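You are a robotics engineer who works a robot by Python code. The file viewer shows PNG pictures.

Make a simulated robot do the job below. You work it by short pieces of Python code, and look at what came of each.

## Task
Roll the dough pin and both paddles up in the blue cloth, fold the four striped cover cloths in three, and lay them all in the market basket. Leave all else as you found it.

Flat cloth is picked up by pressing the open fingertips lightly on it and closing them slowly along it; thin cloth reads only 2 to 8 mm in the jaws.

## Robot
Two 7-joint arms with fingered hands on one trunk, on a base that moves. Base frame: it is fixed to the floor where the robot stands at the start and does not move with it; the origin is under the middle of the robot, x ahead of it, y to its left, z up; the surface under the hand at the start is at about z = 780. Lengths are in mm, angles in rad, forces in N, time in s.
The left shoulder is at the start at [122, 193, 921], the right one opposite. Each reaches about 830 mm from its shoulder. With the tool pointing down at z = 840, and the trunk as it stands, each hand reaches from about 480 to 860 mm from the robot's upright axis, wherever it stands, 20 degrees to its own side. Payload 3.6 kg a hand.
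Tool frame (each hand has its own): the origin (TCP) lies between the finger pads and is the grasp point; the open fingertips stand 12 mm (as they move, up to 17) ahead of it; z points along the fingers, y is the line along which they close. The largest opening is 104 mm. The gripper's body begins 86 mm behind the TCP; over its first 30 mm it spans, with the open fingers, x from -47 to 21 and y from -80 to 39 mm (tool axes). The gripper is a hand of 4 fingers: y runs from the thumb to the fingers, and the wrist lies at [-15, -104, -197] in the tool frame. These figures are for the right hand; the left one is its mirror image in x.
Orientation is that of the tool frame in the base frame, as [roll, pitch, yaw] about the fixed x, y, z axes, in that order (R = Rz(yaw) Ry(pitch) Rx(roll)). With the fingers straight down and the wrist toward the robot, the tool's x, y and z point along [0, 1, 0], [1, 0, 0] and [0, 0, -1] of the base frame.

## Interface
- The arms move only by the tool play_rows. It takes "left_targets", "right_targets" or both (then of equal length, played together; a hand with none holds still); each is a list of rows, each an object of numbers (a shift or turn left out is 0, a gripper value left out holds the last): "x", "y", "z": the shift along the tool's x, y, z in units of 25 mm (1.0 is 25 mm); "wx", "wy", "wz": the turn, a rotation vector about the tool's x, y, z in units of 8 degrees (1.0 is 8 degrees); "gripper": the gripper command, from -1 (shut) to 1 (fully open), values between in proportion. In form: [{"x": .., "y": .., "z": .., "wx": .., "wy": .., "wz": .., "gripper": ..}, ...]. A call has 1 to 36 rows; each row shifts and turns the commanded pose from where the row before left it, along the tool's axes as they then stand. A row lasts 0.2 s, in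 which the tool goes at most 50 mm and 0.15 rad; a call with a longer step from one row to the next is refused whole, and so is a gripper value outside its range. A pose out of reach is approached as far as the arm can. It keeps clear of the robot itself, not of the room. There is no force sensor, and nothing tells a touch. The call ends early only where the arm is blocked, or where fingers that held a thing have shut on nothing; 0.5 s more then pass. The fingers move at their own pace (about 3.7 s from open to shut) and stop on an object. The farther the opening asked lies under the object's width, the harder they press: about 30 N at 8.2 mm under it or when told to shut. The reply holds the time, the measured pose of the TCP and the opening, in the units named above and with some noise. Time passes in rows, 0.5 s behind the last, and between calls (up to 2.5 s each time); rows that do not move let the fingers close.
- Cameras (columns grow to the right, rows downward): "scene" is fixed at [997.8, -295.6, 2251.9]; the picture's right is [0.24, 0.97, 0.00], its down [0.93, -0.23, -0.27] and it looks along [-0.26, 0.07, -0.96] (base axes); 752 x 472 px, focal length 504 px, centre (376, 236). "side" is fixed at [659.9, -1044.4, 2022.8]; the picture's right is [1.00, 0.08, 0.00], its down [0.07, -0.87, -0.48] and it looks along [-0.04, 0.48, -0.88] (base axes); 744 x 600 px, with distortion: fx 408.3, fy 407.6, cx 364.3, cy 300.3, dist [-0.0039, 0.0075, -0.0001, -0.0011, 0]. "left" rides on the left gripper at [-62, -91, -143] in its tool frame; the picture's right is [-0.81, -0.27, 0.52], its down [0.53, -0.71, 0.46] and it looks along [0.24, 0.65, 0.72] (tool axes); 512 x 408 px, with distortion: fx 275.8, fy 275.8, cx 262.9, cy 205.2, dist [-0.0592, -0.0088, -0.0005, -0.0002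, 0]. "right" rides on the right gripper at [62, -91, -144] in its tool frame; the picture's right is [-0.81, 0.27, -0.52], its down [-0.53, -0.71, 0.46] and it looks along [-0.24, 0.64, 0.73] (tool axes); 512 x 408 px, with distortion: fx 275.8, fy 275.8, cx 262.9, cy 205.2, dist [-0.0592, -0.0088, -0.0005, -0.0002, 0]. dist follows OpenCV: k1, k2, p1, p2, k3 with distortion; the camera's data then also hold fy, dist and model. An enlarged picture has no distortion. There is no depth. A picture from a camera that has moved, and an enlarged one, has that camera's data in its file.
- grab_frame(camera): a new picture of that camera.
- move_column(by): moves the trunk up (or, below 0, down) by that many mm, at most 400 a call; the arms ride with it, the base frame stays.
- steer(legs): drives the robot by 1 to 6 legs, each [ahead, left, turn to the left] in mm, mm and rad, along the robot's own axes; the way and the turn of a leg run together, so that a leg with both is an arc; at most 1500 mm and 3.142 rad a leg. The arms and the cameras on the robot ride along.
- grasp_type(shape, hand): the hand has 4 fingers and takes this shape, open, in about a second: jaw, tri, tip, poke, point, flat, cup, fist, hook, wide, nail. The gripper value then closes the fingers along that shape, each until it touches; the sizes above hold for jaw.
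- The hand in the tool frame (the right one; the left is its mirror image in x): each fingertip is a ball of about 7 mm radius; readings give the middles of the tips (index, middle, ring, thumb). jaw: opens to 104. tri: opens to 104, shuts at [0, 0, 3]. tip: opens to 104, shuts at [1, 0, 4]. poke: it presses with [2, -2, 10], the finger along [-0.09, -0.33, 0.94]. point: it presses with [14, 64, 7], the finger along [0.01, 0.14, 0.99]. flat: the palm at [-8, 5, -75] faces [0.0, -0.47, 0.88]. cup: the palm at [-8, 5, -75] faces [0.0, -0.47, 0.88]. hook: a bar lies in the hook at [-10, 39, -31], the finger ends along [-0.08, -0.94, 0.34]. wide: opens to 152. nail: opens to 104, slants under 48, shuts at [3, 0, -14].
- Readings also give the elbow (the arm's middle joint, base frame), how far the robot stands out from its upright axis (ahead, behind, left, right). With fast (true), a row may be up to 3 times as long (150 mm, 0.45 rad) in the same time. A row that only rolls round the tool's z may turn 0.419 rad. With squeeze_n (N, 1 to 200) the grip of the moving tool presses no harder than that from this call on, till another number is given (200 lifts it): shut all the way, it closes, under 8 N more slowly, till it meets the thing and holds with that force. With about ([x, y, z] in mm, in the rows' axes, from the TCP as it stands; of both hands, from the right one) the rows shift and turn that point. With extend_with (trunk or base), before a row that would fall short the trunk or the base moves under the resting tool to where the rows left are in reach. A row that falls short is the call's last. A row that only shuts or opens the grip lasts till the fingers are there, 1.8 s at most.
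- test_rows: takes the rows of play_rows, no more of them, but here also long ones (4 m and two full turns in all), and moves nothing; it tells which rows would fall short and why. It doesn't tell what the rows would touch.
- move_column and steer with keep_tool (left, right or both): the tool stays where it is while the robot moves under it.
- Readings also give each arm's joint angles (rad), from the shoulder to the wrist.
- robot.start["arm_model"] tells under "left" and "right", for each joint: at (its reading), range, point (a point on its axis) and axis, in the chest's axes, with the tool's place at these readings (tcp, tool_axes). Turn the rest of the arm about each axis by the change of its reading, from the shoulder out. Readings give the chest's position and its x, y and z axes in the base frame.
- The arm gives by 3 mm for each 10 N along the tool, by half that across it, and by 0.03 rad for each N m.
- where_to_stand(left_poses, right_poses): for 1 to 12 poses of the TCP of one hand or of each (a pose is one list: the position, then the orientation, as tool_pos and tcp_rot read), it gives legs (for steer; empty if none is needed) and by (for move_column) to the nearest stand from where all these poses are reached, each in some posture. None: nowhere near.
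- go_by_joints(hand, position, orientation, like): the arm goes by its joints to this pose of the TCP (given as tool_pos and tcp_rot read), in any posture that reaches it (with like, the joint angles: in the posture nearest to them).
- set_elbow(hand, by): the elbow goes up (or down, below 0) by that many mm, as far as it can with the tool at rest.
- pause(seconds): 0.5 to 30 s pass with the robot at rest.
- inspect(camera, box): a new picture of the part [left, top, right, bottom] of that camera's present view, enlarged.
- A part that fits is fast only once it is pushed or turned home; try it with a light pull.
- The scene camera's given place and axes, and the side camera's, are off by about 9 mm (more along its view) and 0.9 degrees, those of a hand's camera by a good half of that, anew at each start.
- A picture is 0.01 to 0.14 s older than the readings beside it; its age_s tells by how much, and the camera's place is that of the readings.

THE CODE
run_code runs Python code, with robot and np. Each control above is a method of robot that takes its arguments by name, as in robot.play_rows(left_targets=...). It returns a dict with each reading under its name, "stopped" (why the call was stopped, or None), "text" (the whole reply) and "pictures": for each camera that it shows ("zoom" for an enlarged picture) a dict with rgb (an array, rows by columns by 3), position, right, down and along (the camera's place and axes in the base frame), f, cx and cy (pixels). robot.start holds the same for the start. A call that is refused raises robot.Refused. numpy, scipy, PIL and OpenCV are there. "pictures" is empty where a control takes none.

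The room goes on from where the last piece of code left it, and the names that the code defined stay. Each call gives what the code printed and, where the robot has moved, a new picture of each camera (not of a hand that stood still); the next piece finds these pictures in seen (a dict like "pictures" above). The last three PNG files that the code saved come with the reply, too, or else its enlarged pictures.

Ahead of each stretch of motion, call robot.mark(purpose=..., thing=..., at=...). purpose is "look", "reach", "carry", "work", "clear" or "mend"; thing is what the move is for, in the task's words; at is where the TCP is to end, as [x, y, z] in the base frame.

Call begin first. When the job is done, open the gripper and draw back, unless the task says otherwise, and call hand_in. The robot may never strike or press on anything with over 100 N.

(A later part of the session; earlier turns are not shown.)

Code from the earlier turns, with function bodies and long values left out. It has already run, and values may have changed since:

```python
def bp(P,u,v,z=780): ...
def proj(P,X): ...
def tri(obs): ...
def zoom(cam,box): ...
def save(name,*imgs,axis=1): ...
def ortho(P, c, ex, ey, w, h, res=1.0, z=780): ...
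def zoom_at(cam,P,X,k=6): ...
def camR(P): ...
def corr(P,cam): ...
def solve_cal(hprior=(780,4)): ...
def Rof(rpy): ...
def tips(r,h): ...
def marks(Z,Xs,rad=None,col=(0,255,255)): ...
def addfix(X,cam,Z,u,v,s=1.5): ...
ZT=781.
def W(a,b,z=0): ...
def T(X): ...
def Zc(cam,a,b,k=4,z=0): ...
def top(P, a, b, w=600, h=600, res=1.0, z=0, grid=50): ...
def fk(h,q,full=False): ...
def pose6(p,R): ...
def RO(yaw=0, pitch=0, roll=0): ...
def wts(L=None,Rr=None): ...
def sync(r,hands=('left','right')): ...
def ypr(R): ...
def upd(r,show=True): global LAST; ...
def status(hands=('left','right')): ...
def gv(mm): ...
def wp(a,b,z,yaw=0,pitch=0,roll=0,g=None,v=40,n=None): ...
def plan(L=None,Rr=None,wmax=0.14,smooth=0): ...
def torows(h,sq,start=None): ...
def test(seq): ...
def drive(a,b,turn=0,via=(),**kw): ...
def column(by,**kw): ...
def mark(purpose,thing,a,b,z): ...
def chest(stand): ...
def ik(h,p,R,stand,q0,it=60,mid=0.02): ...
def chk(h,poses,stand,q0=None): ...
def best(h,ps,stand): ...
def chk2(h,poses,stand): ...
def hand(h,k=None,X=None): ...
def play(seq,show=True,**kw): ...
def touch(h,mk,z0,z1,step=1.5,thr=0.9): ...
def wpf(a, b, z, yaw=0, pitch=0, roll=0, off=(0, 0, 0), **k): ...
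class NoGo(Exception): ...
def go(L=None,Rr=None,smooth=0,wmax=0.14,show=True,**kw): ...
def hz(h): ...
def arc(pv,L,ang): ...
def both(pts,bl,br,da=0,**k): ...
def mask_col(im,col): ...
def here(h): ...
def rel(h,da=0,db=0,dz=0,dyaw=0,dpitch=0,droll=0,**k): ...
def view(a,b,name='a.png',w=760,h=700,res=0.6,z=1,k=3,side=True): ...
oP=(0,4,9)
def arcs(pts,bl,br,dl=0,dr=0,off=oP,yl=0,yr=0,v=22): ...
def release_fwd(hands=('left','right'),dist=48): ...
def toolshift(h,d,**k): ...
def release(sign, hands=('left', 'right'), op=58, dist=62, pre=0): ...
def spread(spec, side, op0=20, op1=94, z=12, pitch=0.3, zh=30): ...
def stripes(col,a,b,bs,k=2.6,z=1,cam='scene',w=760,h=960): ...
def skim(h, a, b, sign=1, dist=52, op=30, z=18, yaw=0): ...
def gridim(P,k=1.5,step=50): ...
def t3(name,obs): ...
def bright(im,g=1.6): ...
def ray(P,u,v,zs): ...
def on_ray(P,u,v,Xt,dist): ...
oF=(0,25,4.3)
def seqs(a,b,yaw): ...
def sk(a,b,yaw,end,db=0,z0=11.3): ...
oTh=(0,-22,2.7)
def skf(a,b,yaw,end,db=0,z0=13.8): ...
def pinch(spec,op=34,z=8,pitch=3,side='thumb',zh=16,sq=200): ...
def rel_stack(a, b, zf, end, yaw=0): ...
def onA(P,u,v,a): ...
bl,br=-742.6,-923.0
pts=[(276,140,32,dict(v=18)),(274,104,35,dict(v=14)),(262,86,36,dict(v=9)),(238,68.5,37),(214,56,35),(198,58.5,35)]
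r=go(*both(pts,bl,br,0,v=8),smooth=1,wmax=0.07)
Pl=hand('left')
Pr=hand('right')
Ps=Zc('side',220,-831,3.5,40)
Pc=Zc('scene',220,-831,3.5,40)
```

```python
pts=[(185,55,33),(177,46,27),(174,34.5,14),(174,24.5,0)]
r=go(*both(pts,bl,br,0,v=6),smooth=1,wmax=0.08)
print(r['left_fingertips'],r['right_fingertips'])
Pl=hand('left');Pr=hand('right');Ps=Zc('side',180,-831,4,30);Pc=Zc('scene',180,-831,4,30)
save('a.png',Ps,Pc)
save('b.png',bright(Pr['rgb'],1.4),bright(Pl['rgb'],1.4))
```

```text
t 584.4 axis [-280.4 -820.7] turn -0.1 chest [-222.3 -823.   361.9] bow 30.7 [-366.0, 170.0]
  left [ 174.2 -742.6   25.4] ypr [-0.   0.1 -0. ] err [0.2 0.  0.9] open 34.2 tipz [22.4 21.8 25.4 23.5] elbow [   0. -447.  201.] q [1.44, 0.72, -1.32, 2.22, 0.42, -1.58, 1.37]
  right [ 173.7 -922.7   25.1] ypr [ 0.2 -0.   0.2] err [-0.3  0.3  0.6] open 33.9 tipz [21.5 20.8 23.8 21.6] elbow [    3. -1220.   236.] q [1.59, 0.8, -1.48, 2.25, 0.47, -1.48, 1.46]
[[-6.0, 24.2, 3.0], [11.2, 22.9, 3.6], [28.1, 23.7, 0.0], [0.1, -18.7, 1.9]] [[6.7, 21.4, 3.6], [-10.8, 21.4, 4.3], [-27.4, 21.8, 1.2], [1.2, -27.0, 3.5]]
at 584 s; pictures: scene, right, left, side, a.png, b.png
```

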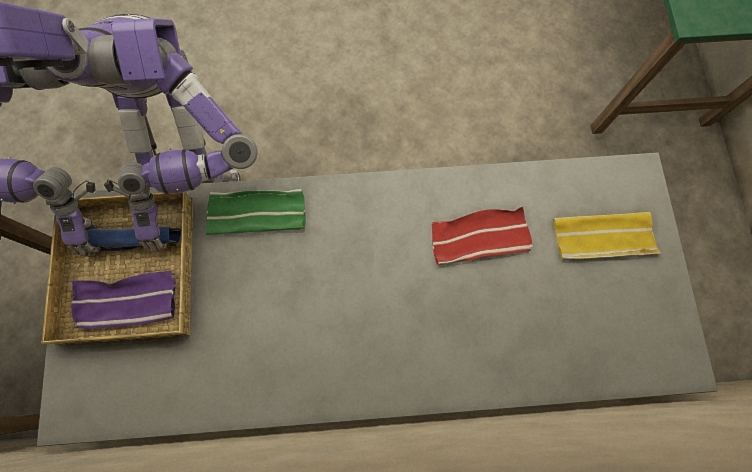

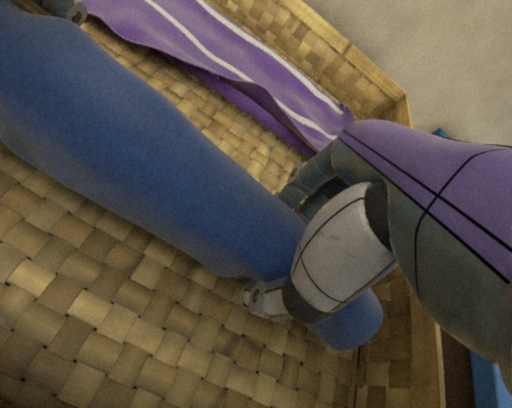

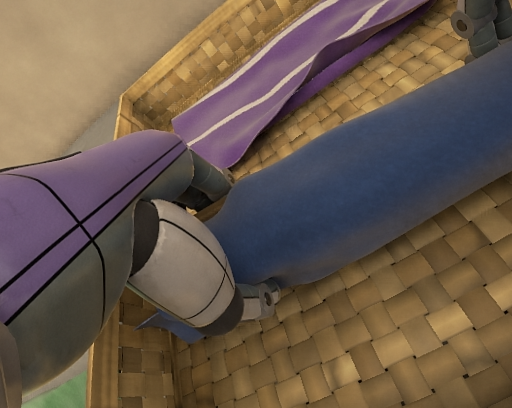

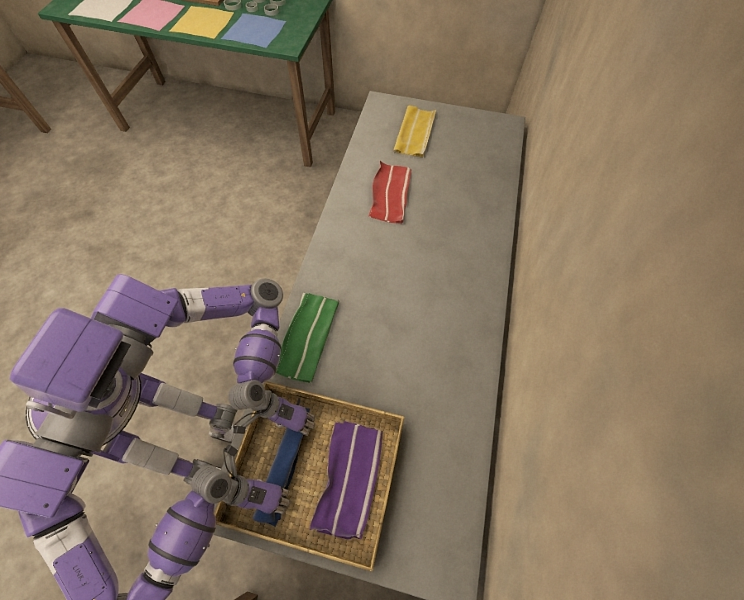

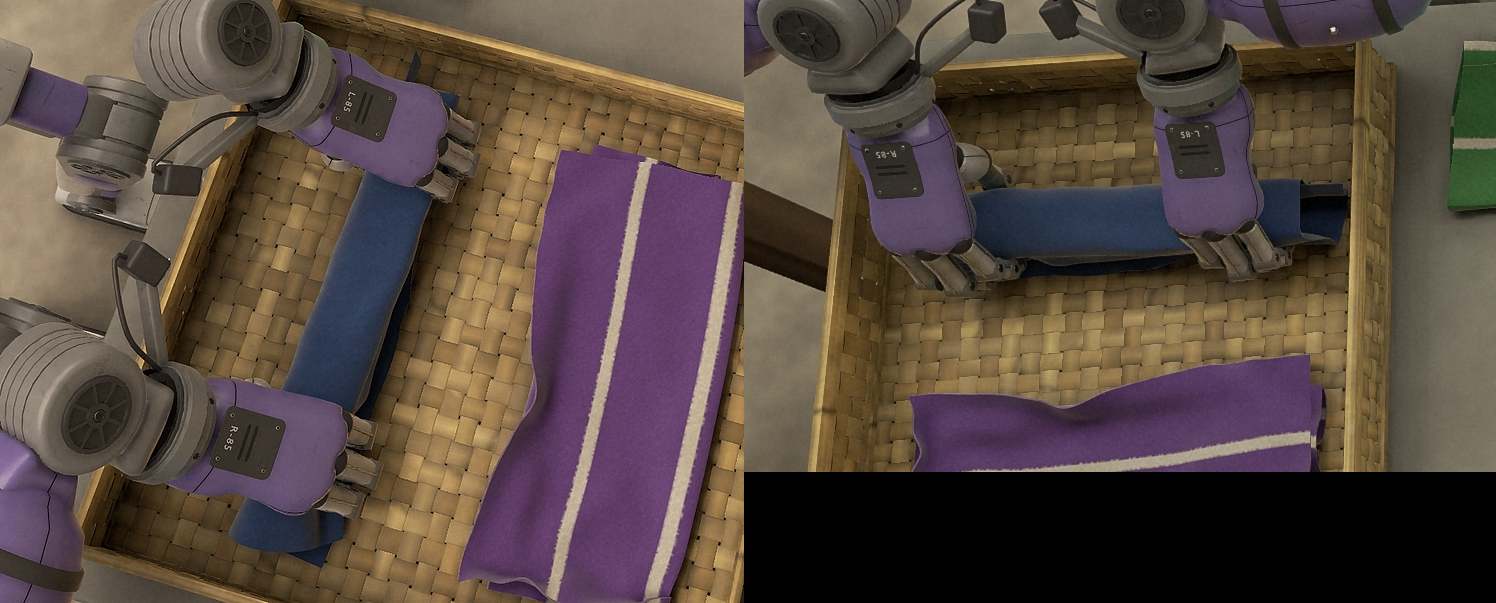

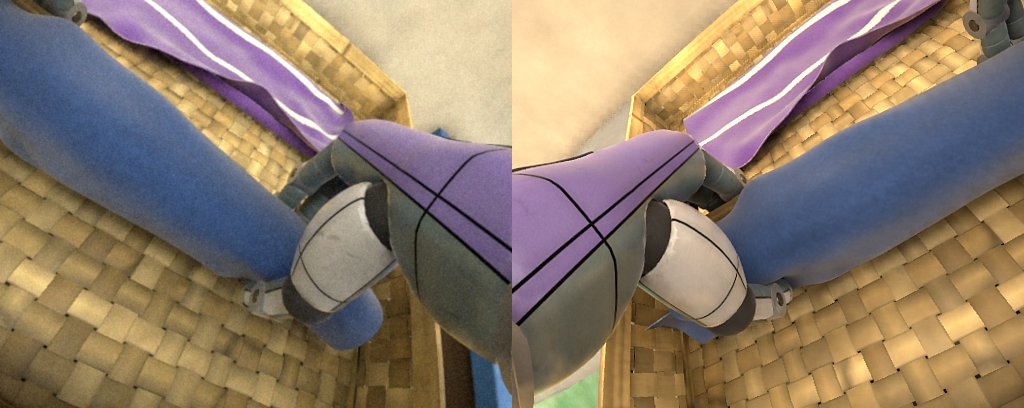

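```python
mark('clear','blue cloth roll',172,-735,115)
r=go([wp(173,bl,24.5,0,0,g=(40,86),n=9),wp(173,bl,72,0,2,v=13),wp(178,-728,118,0,4,g=46,v=22)],[wp(173,br,24.5,0,0,g=(40,82),n=9),wp(173,br,72,0,2,v=13),wp(178,-918,118,0,4,g=46,v=22)],squeeze_n=200)
Pl=hand('left');Pr=hand('right');Ps=Zc('side',180,-831,4,30);Pc=Zc('scene',180,-831,4,30)
save('a.png',Ps,Pc)
save('b.png',bright(Pr['rgb'],1.4),bright(Pl['rgb'],1.4))
view(100,-450,'c.png',w=800,h=400,res=0.5,z=3,k=4)
```

```text
t 590.4 axis [-280.4 -820.7] turn -0.1 chest [-222.  -823.   361.4] bow 30.7 [-366.0, 170.0]
  left [ 177.5 -727.3  117.7] ypr [-0.   3.9 -0.1] err [-0.5  0.7 -0.3] open 45.2 tipz [116.5 115.7 120.1 113.4] elbow [  12. -435.  239.] q [1.58, 0.76, -1.18, 2.37, 0.59, -1.72, 1.34]
  right [ 178.  -917.9  117.8] ypr [0.1 3.9 0.2] err [ 0.   0.1 -0.2] open 45.5 tipz [115.9 115.2 120.4 112.9] elbow [   21. -1219.   272.] q [1.74, 0.79, -1.36, 2.37, 0.64, -1.65, 1.44]
at 590 s; pictures: scene, right, left, side, a.png, b.png, c.png
```

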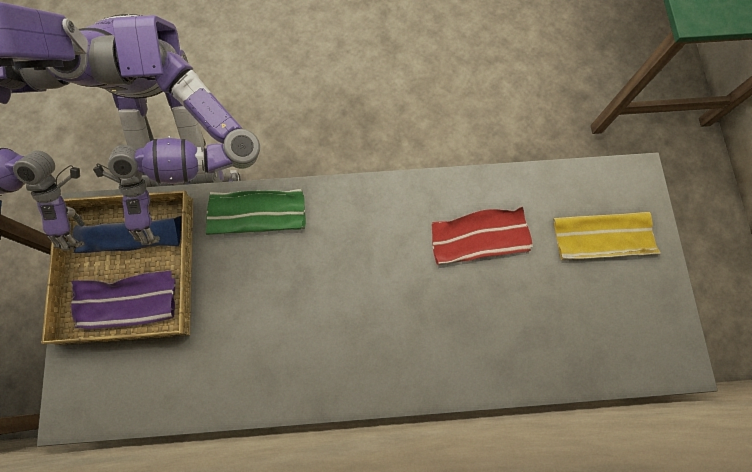

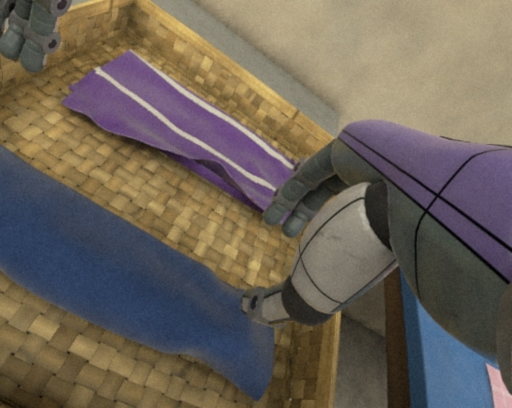

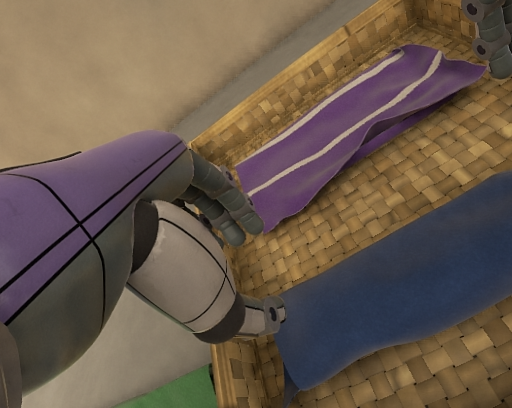

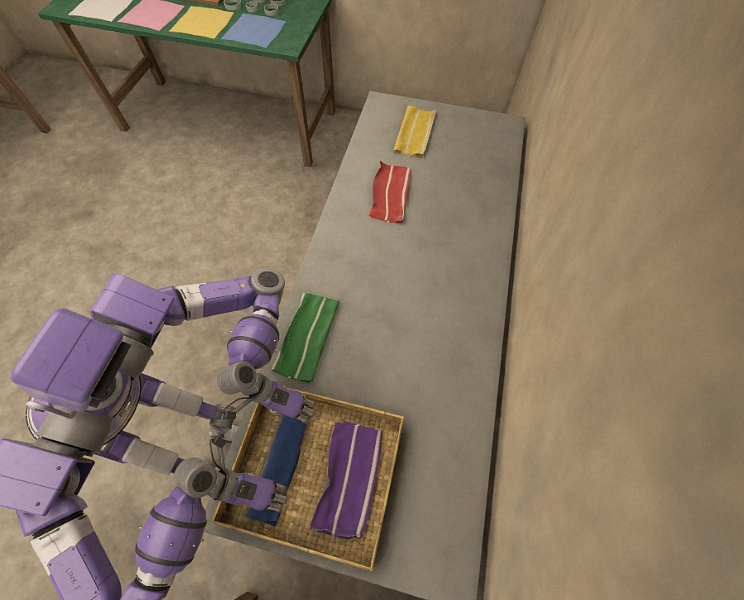

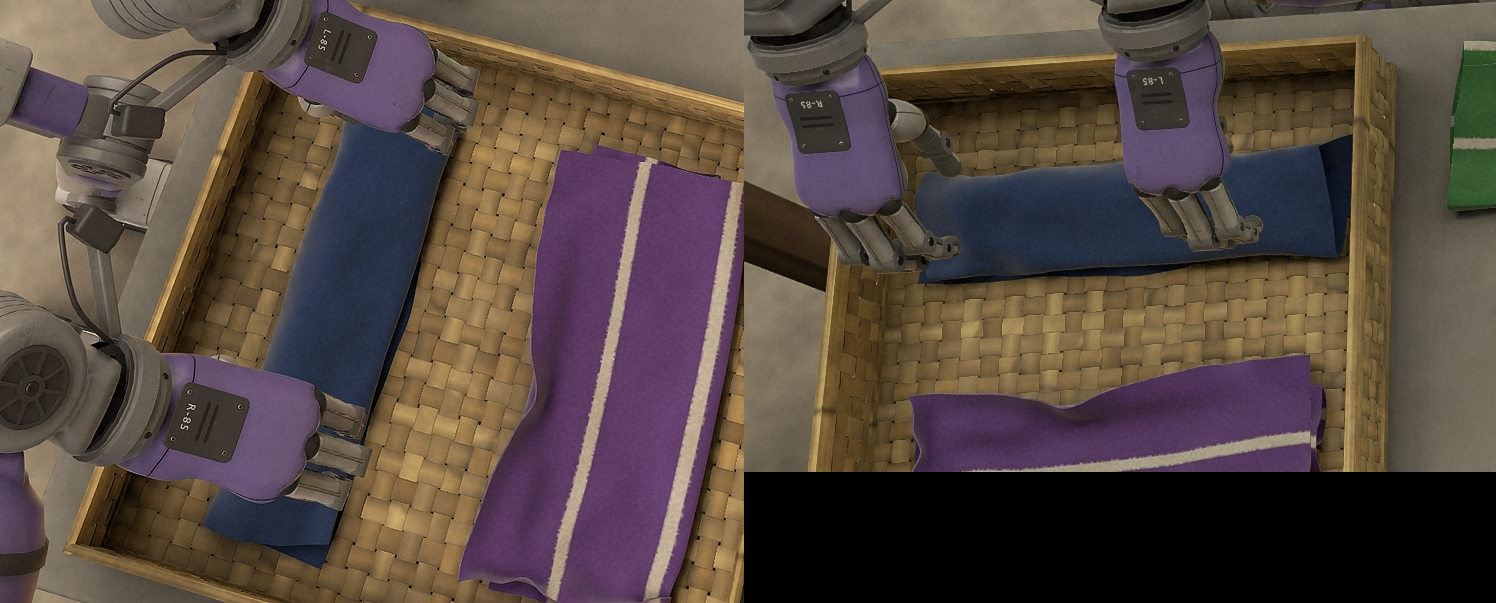

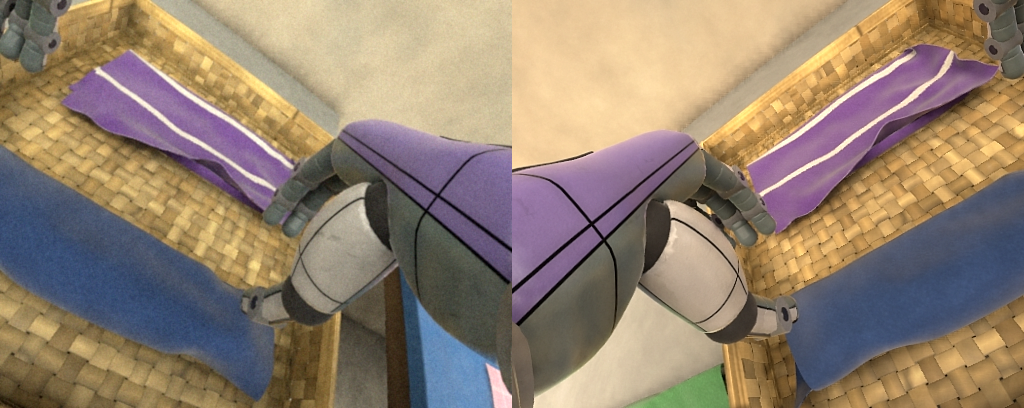

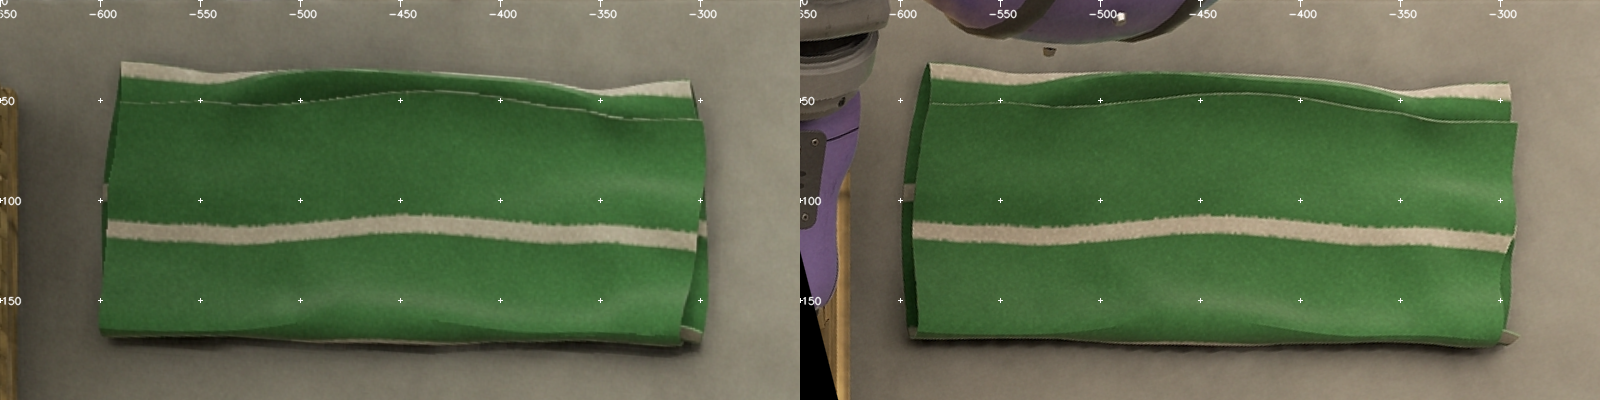

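```python
mark('reach','green striped cloth',66,-354,8)
drive(-385,-452,0)
r=go([wp(68,-354,42,1,4.5,g=46,v=24)],[wp(61,-544,42,1,4.5,g=46,v=24)])
Pl=hand('left');Pr=hand('right')
save('a.png',top(Pr,70,-520,700,300,0.33,z=3,grid=25),top(Pl,70,-380,700,300,0.33,z=3,grid=25))
Ps=Zc('side',170,-831,5,30);Pc=Zc('scene',170,-831,4.2,30)
save('b.png',bright(Ps['rgb'],1.3),bright(Pc['rgb'],1.3))
```

```text
t 594.4 axis [-393.1 -452.1] turn 0.6 chest [-329.9 -451.3  361.4] bow 30.7 [-365.0, 171.0]
  left [  69.3 -351.   117.8] ypr [ 0.7  3.9 -0.1] err [0. 0. 0.] open 45.8 tipz [115.8 116.3 120.3 113.1] elbow [-100.  -60.  239.] q [1.58, 0.76, -1.18, 2.37, 0.59, -1.72, 1.34]
  right [  71.3 -541.1  117.8] ypr [0.7 3.9 0.2] err [0. 0. 0.] open 46.1 tipz [115.6 115.2 120.4 113.4] elbow [ -82. -842.  272.] q [1.74, 0.79, -1.36, 2.37, 0.64, -1.65, 1.45]
t 595.6 axis [-393.2 -451.8] turn 0.6 chest [-330.  -450.6  361. ] bow 30.7 [-365.0, 171.0]
  left [  67.7 -353.4   41.7] ypr [ 1.2  4.3 -0.2] err [-0.3  0.6 -0.3] open 45.8 tipz [39.9 40.4 44.4 36.7] elbow [-120.  -60.  206.] q [1.44, 0.76, -1.31, 2.29, 0.36, -1.58, 1.39]
  right [  60.8 -543.8   42.1] ypr [ 0.8  4.3 -0. ] err [-0.2  0.2  0.1] open 46.1 tipz [40.1 39.7 45.  37.5] elbow [-102. -847.  236.] q [1.59, 0.81, -1.49, 2.33, 0.39, -1.54, 1.5]
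at 596 s; pictures: scene, right, left, side, a.png, b.png
```

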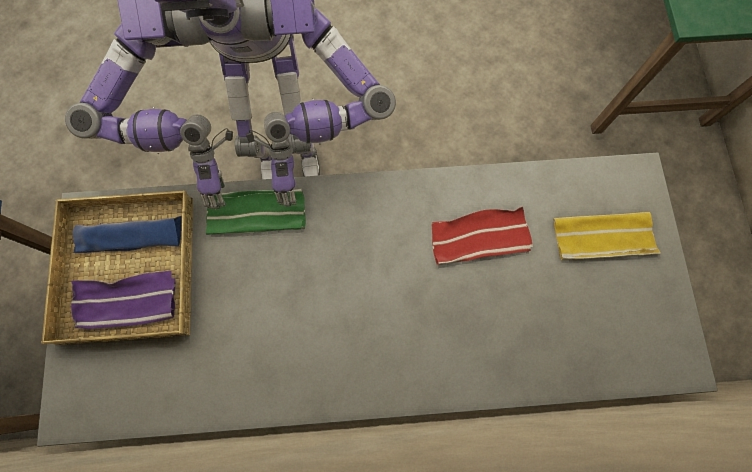

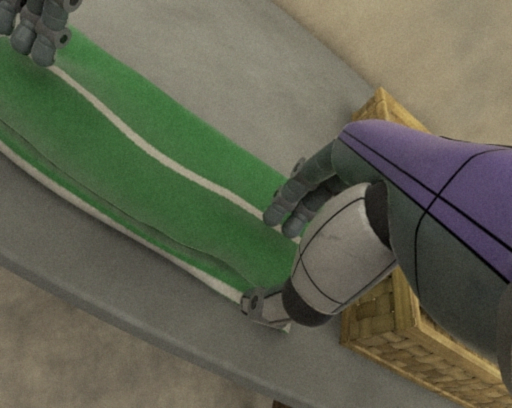

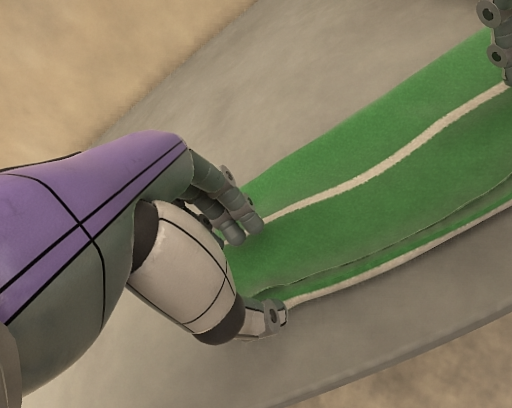

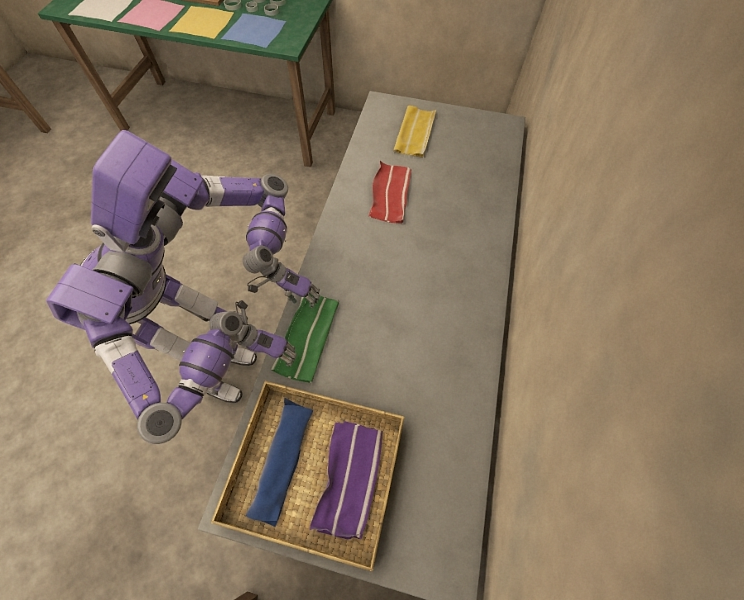

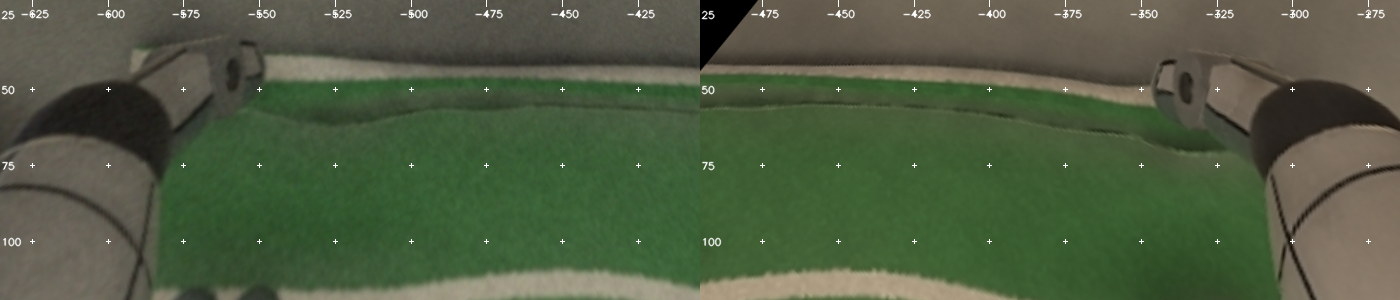

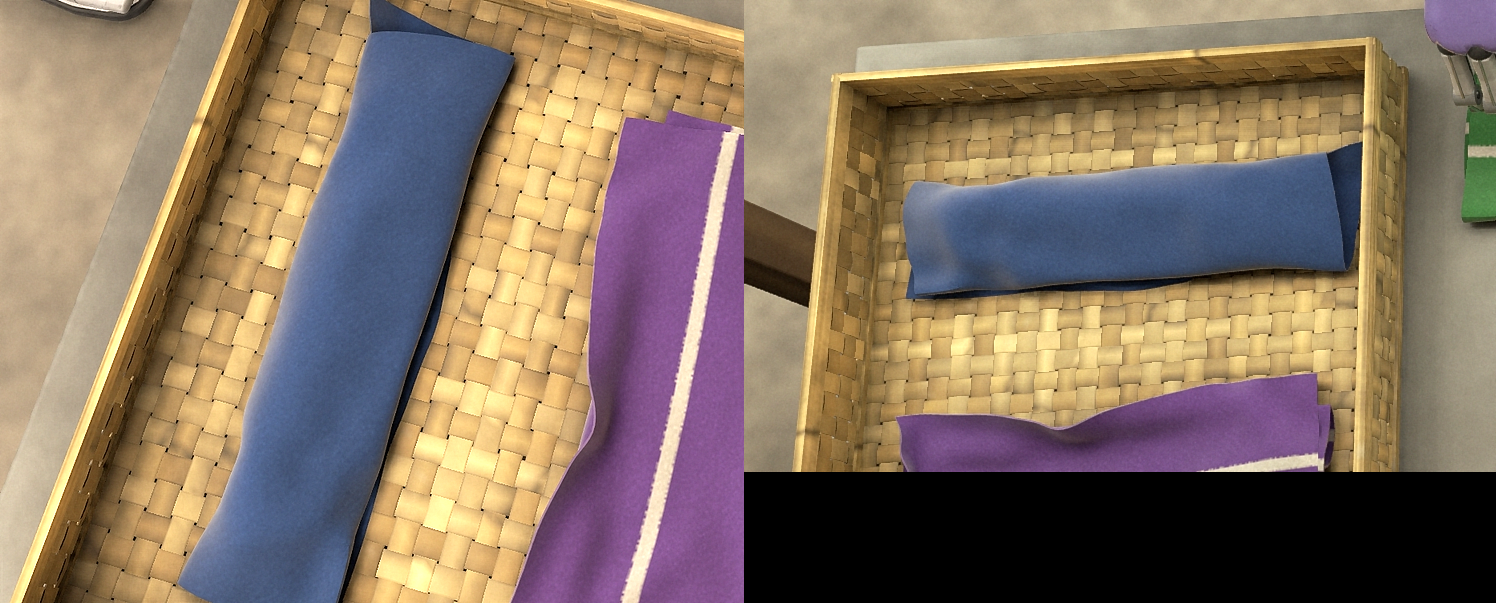

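```python
r=pinch({'left':(46,-354,1),'right':(37,-544,1)},op=48,z=8,pitch=4.5,side='thumb',zh=20)
mark('carry','green striped cloth',346,-739,33)
r=go([rel('left',0,0,12,v=6),rel('left',6,0,50,0,3,v=13)],[rel('right',0,0,12,v=6),rel('right',8,0,50,0,3,v=13)])
print(r['left_fingertips'],r['right_fingertips'])
save('a.png',hz('right'),hz('left'),Zc('side',110,-450,5,30))
```

```text
t 600.3 axis [-393.2 -451.8] turn 0.6 chest [-330.7 -450.6  361. ] bow 30.7 [-365.0, 171.0]
  left [  92.6 -354.2   10.6] ypr [ 1.   4.4 -0.4] err [-0.9 -1.1  1.6] open 8.7 tipz [ 8.5  9.3 10.3 11.4] elbow [-122.  -67.  194.] q [1.4, 0.74, -1.32, 2.15, 0.31, -1.46, 1.35]
  right [  83.9 -541.8   11.4] ypr [0.9 4.6 0.2] err [-0.6  1.4  2.4] open 6.4 tipz [ 9.8  8.7 10.7 11.1] elbow [-103. -840.  223.] q [1.54, 0.78, -1.5, 2.2, 0.34, -1.44, 1.47]
left [[-1.0, 11.0, 3.0], [12.1, 9.8, 2.0], [27.1, 7.3, 0.7], [0.1, -0.7, -0.9]]
right [[10.9, 10.0, 2.5], [-11.2, 11.0, 3.6], [-27.6, 6.3, 1.1], [0.8, -1.8, 0.2]]
t 601.8 axis [-393.2 -451.8] turn 0.6 chest [-330.  -450.5  360.8] bow 30.7 [-365.0, 171.0]
  left [  99.6 -352.1   59. ] ypr [1.2 7.5 0. ] err [0.1 1.1 0. ] open 3.2 tipz [55.9 59.1 57.5 59.8] elbow [-112.  -64.  212.] q [1.48, 0.75, -1.28, 2.23, 0.36, -1.55, 1.34]
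  right [  92.8 -543.    58.8] ypr [ 1.   7.5 -0.2] err [ 0.3  0.1 -0.2] open 2.6 tipz [55.5 56.4 59.4 58.6] elbow [ -95. -843.  242.] q [1.62, 0.8, -1.45, 2.27, 0.39, -1.51, 1.45]
[[-5.4, 13.2, 4.9], [11.2, 3.7, 0.4], [27.7, 3.3, 1.9], [-4.0, 1.8, -0.6]] [[8.4, 9.2, 4.5], [-12.0, 10.4, 3.8], [-27.4, 4.4, 0.1], [-1.3, 0.2, 0.2]]
at 602 s; pictures: scene, right, left, side, a.png
```

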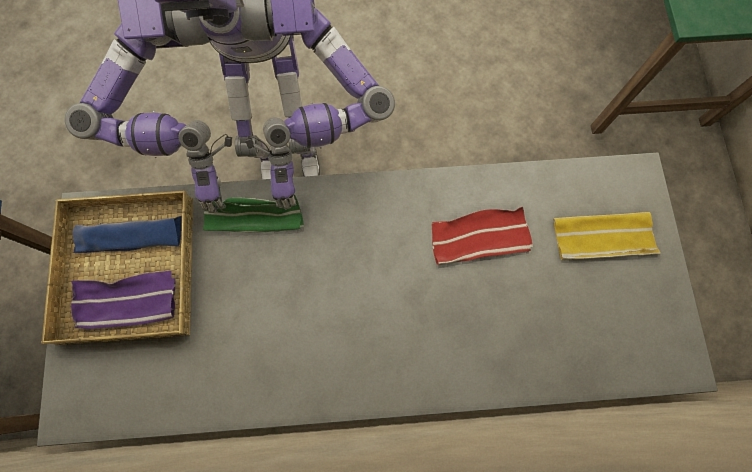

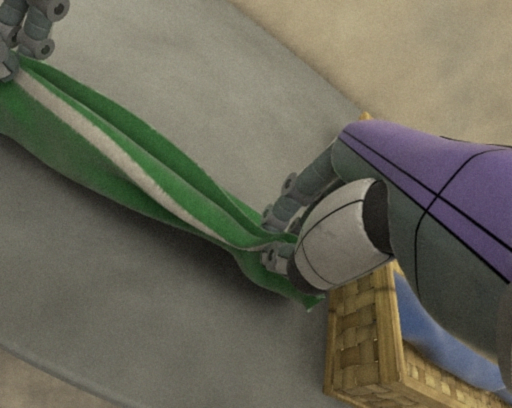

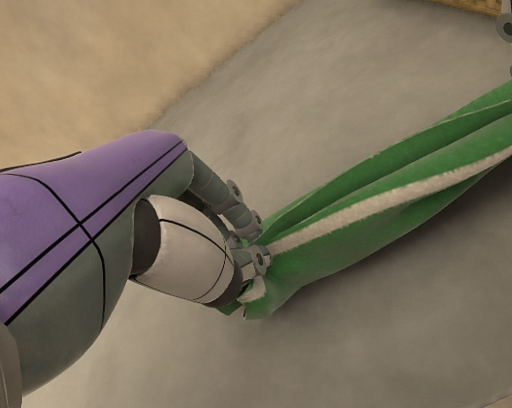

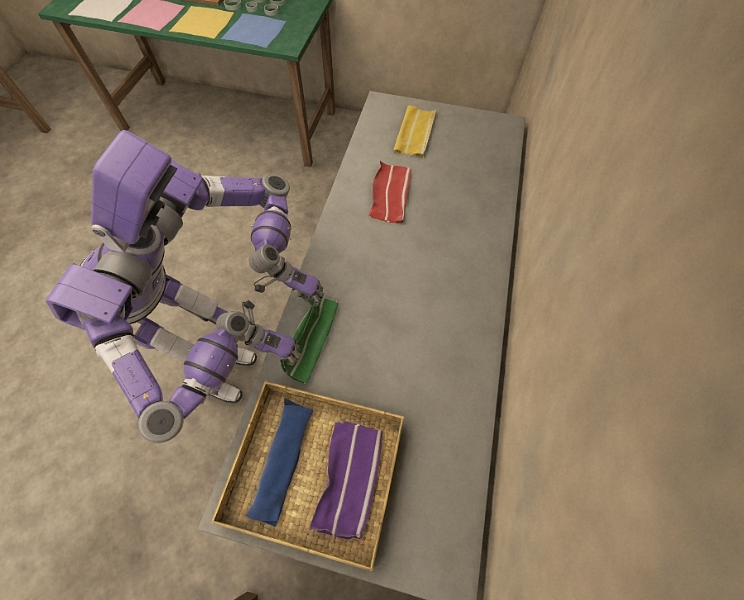

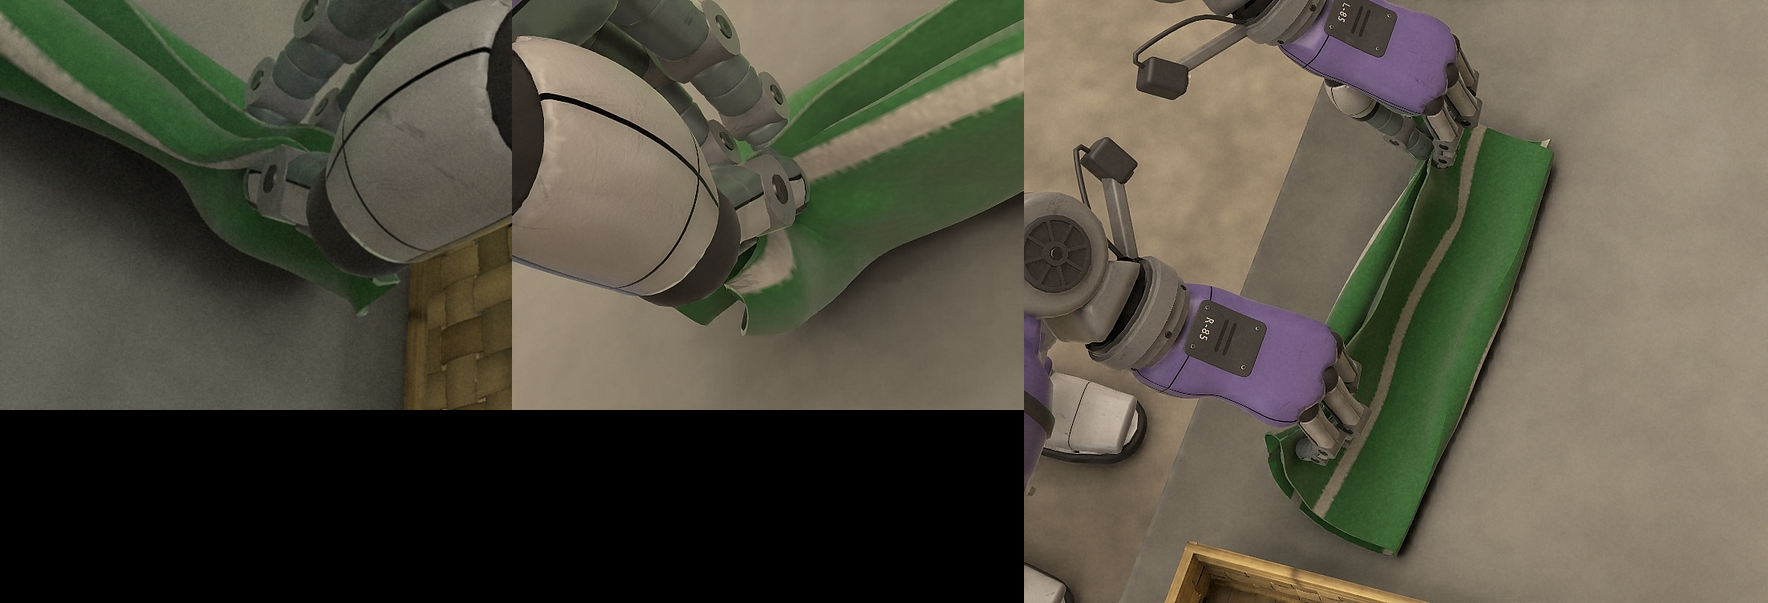

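```python
r=go([wp(125,-352,125,1,10,v=16),wp(200,-351,185,0.6,12,v=22),wp(326,-349,203,0.6,14,v=28)],[wp(122,-542.5,125,1,10,v=16),wp(201,-541.5,185,0.6,12,v=22),wp(328,-539.5,203,0.6,14,v=28)],smooth=2)
if min(r['left_opening'],r['right_opening'])>0.8:
    r=drive(-284,-826,0)
Pl=hand('left');Pr=hand('right');Ps=Zc('side',400,-831,3.5,100);Pc=Zc('scene',400,-831,3,100)
save('a.png',Ps,Pc)
save('b.png',bright(Pr['rgb'],1.4),bright(Pl['rgb'],1.4))
```

```text
t 605.5 axis [-393.1 -451.8] turn 0.6 chest [-329.9 -450.4  361.1] bow 30.7 [-365.0, 171.0]
  left [ 326.6 -347.8  202.6] ypr [ 0.7 13.6 -0.1] err [ 0.6  1.2 -0.4] open 3.2 tipz [201.  202.8 201.5 203.6] elbow [ -28. -145.  296.] q [1.88, 0.44, -1.13, 1.38, 0.63, -1.26, 0.86]
  right [ 328.5 -539.3  202.9] ypr [ 0.7 13.7 -0.3] err [ 0.5  0.2 -0.1] open 2.6 tipz [200.7 201.7 204.  202.8] elbow [ -21. -757.  318.] q [1.97, 0.47, -1.28, 1.39, 0.71, -1.2, 0.94]
t 609.6 axis [-277.3 -827.9] turn 0.4 chest [-219.2 -826.5  361.1] bow 30.7 [-365.0, 171.0]
  left [ 438.  -729.6  202.5] ypr [ 0.2 13.7 -0.1] err [0. 0. 0.] open 3.2 tipz [200.9 202.7 201.4 203.5] elbow [  85. -523.  295.] q [1.87, 0.44, -1.13, 1.39, 0.63, -1.26, 0.87]
  right [ 438.1 -920.7  202.9] ypr [ 0.2 13.9 -0.3] err [0. 0. 0.] open 2.6 tipz [200.7 201.8 204.  202.8] elbow [   87. -1135.   318.] q [1.96, 0.48, -1.28, 1.39, 0.7, -1.2, 0.94]
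at 610 s; pictures: scene, right, left, side, a.png, b.png
```

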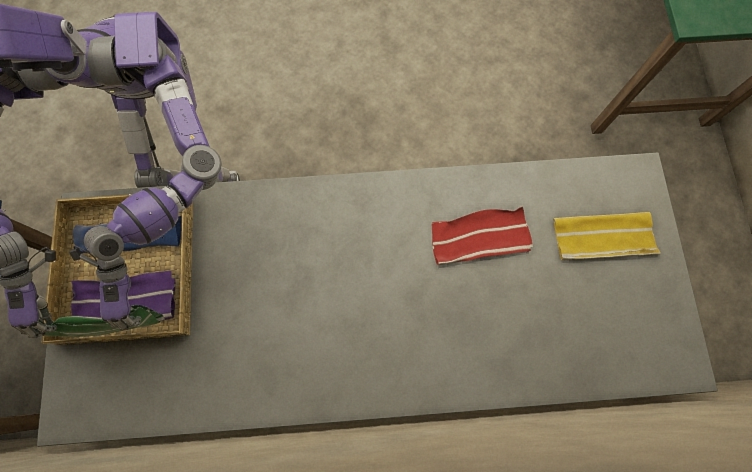

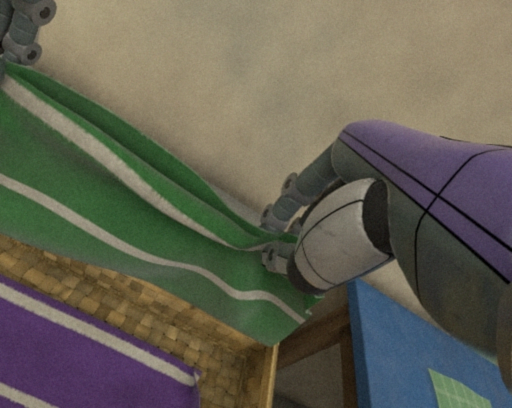

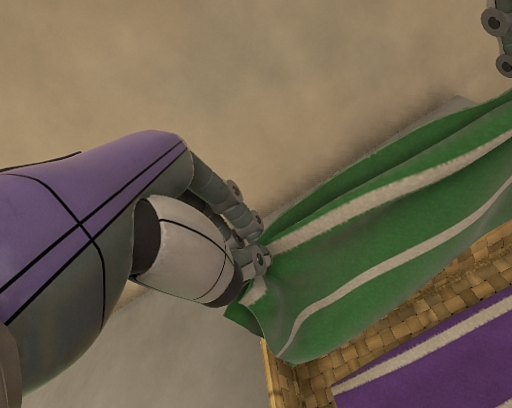

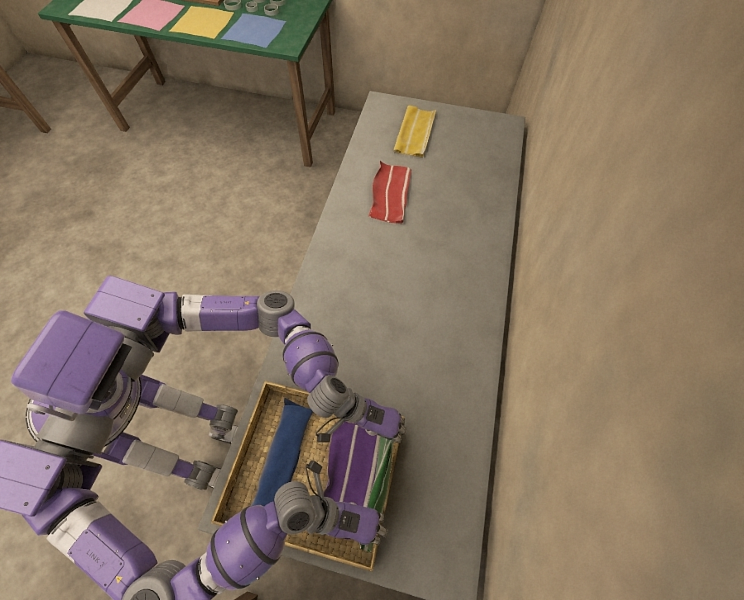

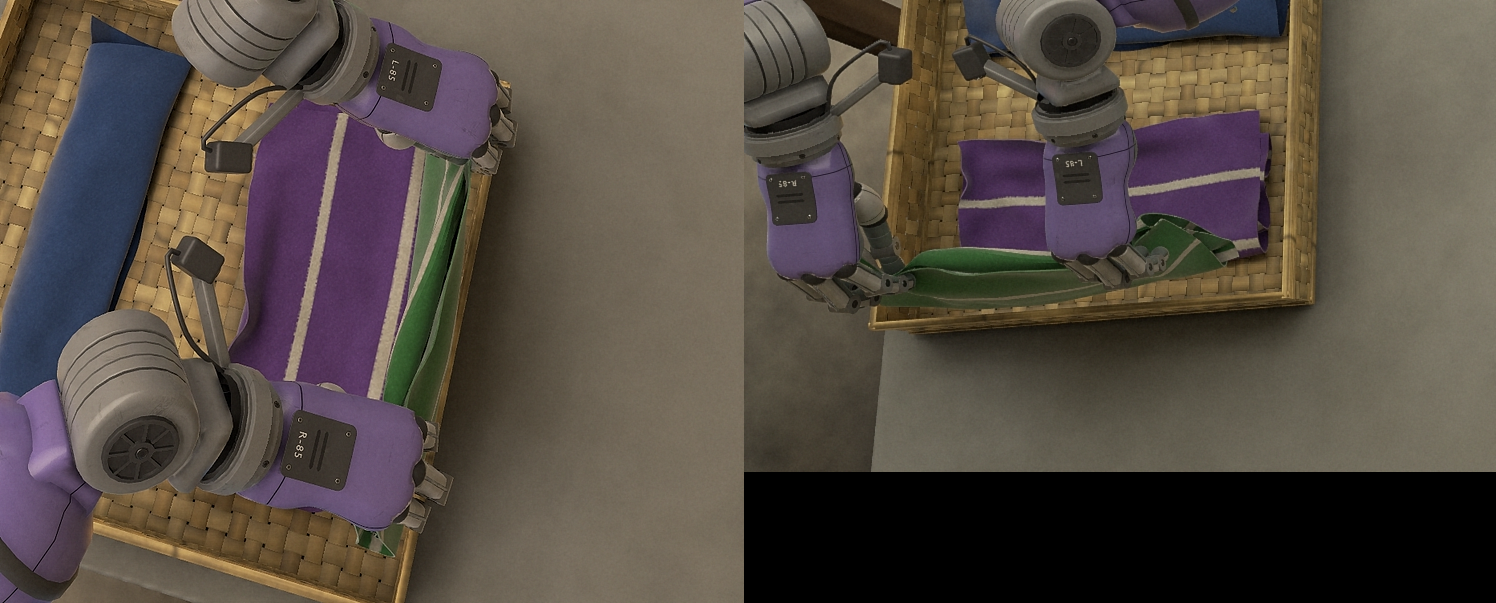

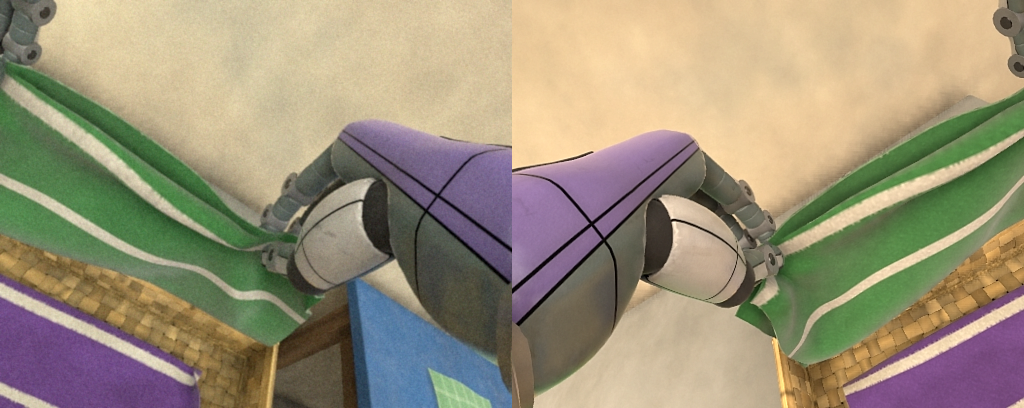

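```python
mark('carry','green striped cloth',334,-737,34)
pts=[(425,152,10,22),(426,119,10,14),(400,106,12,12),(368,73,16,14),(342,44,21,12),(334,34,24,8)]
r=go([wp(p[0],-737,p[1],0,p[2],v=p[3]) for p in pts],[wp(p[0],-928,p[1],0,p[2],v=p[3]) for p in pts],smooth=1)
view(360,-831,'b.png',w=800,h=460,res=0.5,z=18,k=3.5)
save('a.png',bright(hand('right')['rgb'],1.4),bright(hand('left')['rgb'],1.4))
print(oF,oTh,oP)
```

```text
t 614.0 axis [-277.1 -828.1] turn 0.4 chest [-219.1 -826.4  360.9] bow 30.7 [-365.0, 171.0]
  left [ 333.6 -737.6   33.8] ypr [ 0.1 24.  -0.2] err [-0.4 -0.6 -0.2] open 3.2 tipz [34.7 34.4 33.3 35.1] elbow [   9. -474.  183.] q [1.4, 0.62, -1.26, 1.83, -0.01, -1.18, 1.33]
  right [ 333.3 -927.6   33.8] ypr [ 0.1 24.1  0.1] err [-0.7  0.4 -0.2] open 2.6 tipz [33.5 34.6 36.  33.7] elbow [   18. -1194.   210.] q [1.52, 0.69, -1.41, 1.85, 0.02, -1.16, 1.44]
(0, 25, 4.3) (0, -22, 2.7) (0, 4, 9)
at 614 s; pictures: scene, right, left, side, b.png, a.png
```

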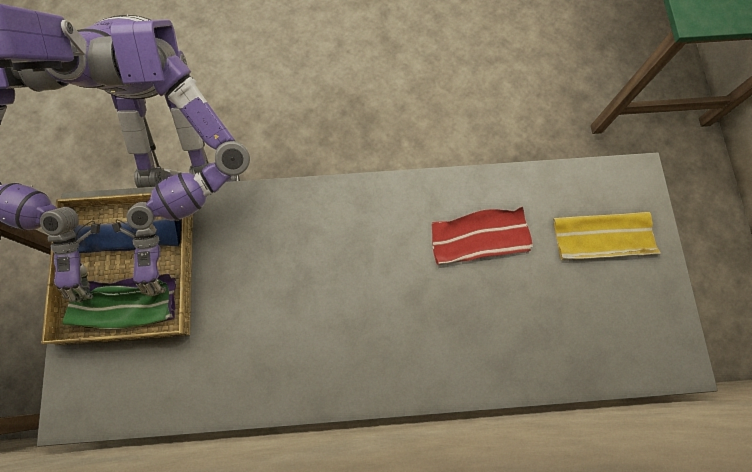

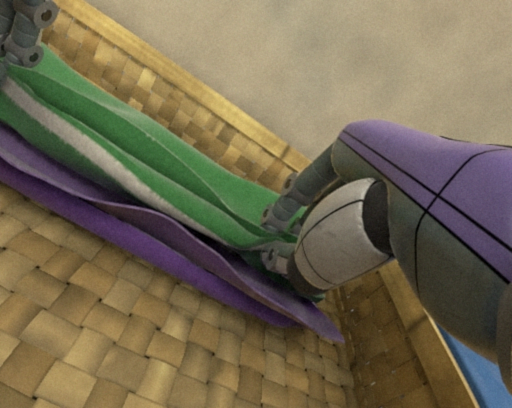

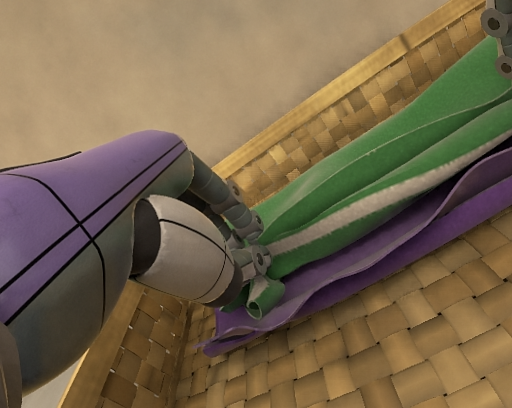

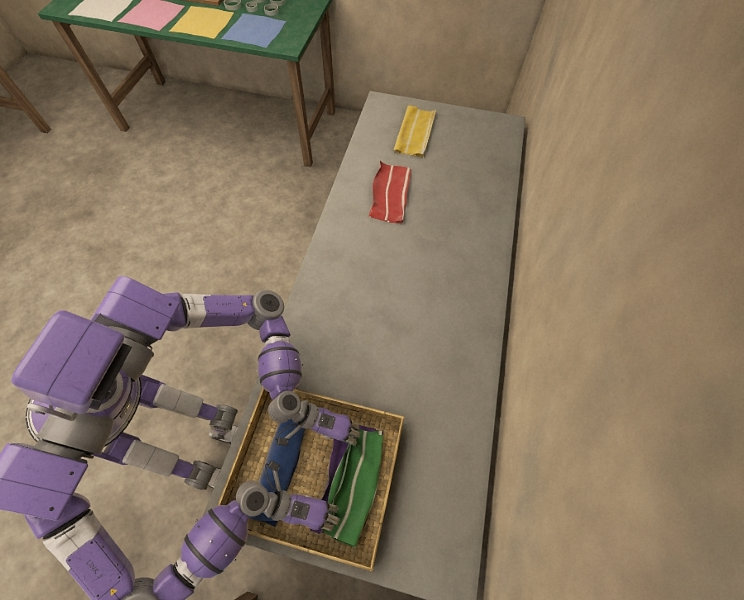

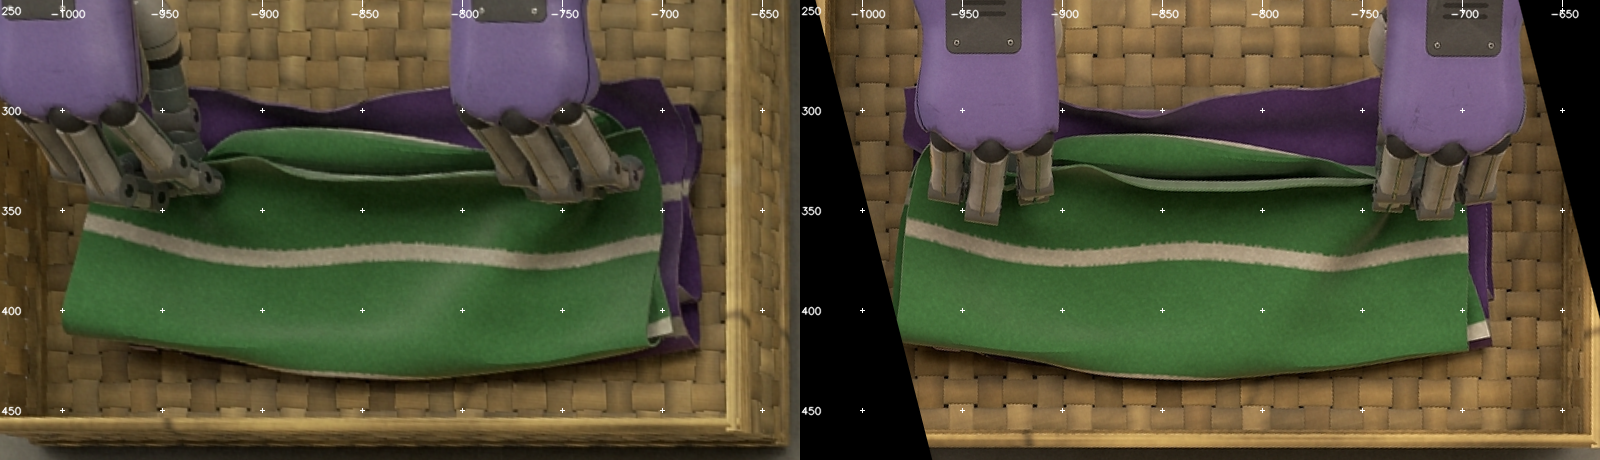

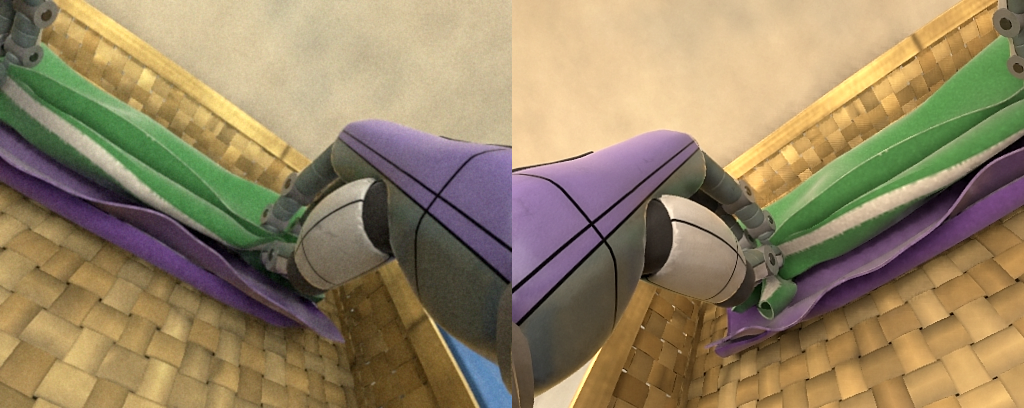

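```python
mark('clear','green striped cloth',260,-737,115)
r=go([wpf(344,-737,37,0,6,off=oF,g=(6,38),n=7)],[wpf(344,-928,37,0,6,off=oF,g=(6,38),n=7)])
view(360,-831,'b.png',w=800,h=460,res=0.5,z=22,k=3.5)
save('a.png',bright(hand('right')['rgb'],1.4),bright(hand('left')['rgb'],1.4))
```

```text
t 616.0 axis [-277.1 -828.1] turn 0.4 chest [-219.2 -826.4  361.3] bow 30.7 [-365.0, 171.0]
  left [ 318.3 -736.7   38.8] ypr [0.2 6.1 0. ] err [-0.4  0.3  0.1] open 34.8 tipz [37.6 37.2 40.  32.5] elbow [  32. -482.  210.] q [1.53, 0.59, -1.22, 1.77, 0.44, -1.31, 1.13]
  right [ 317.8 -927.8   39.3] ypr [ 0.1  6.1 -0. ] err [-0.9  0.2  0.6] open 36.2 tipz [38.3 38.  42.2 33.6] elbow [   39. -1187.   239.] q [1.65, 0.66, -1.38, 1.79, 0.5, -1.24, 1.22]
at 616 s; pictures: scene, right, left, side, b.png, a.png
```

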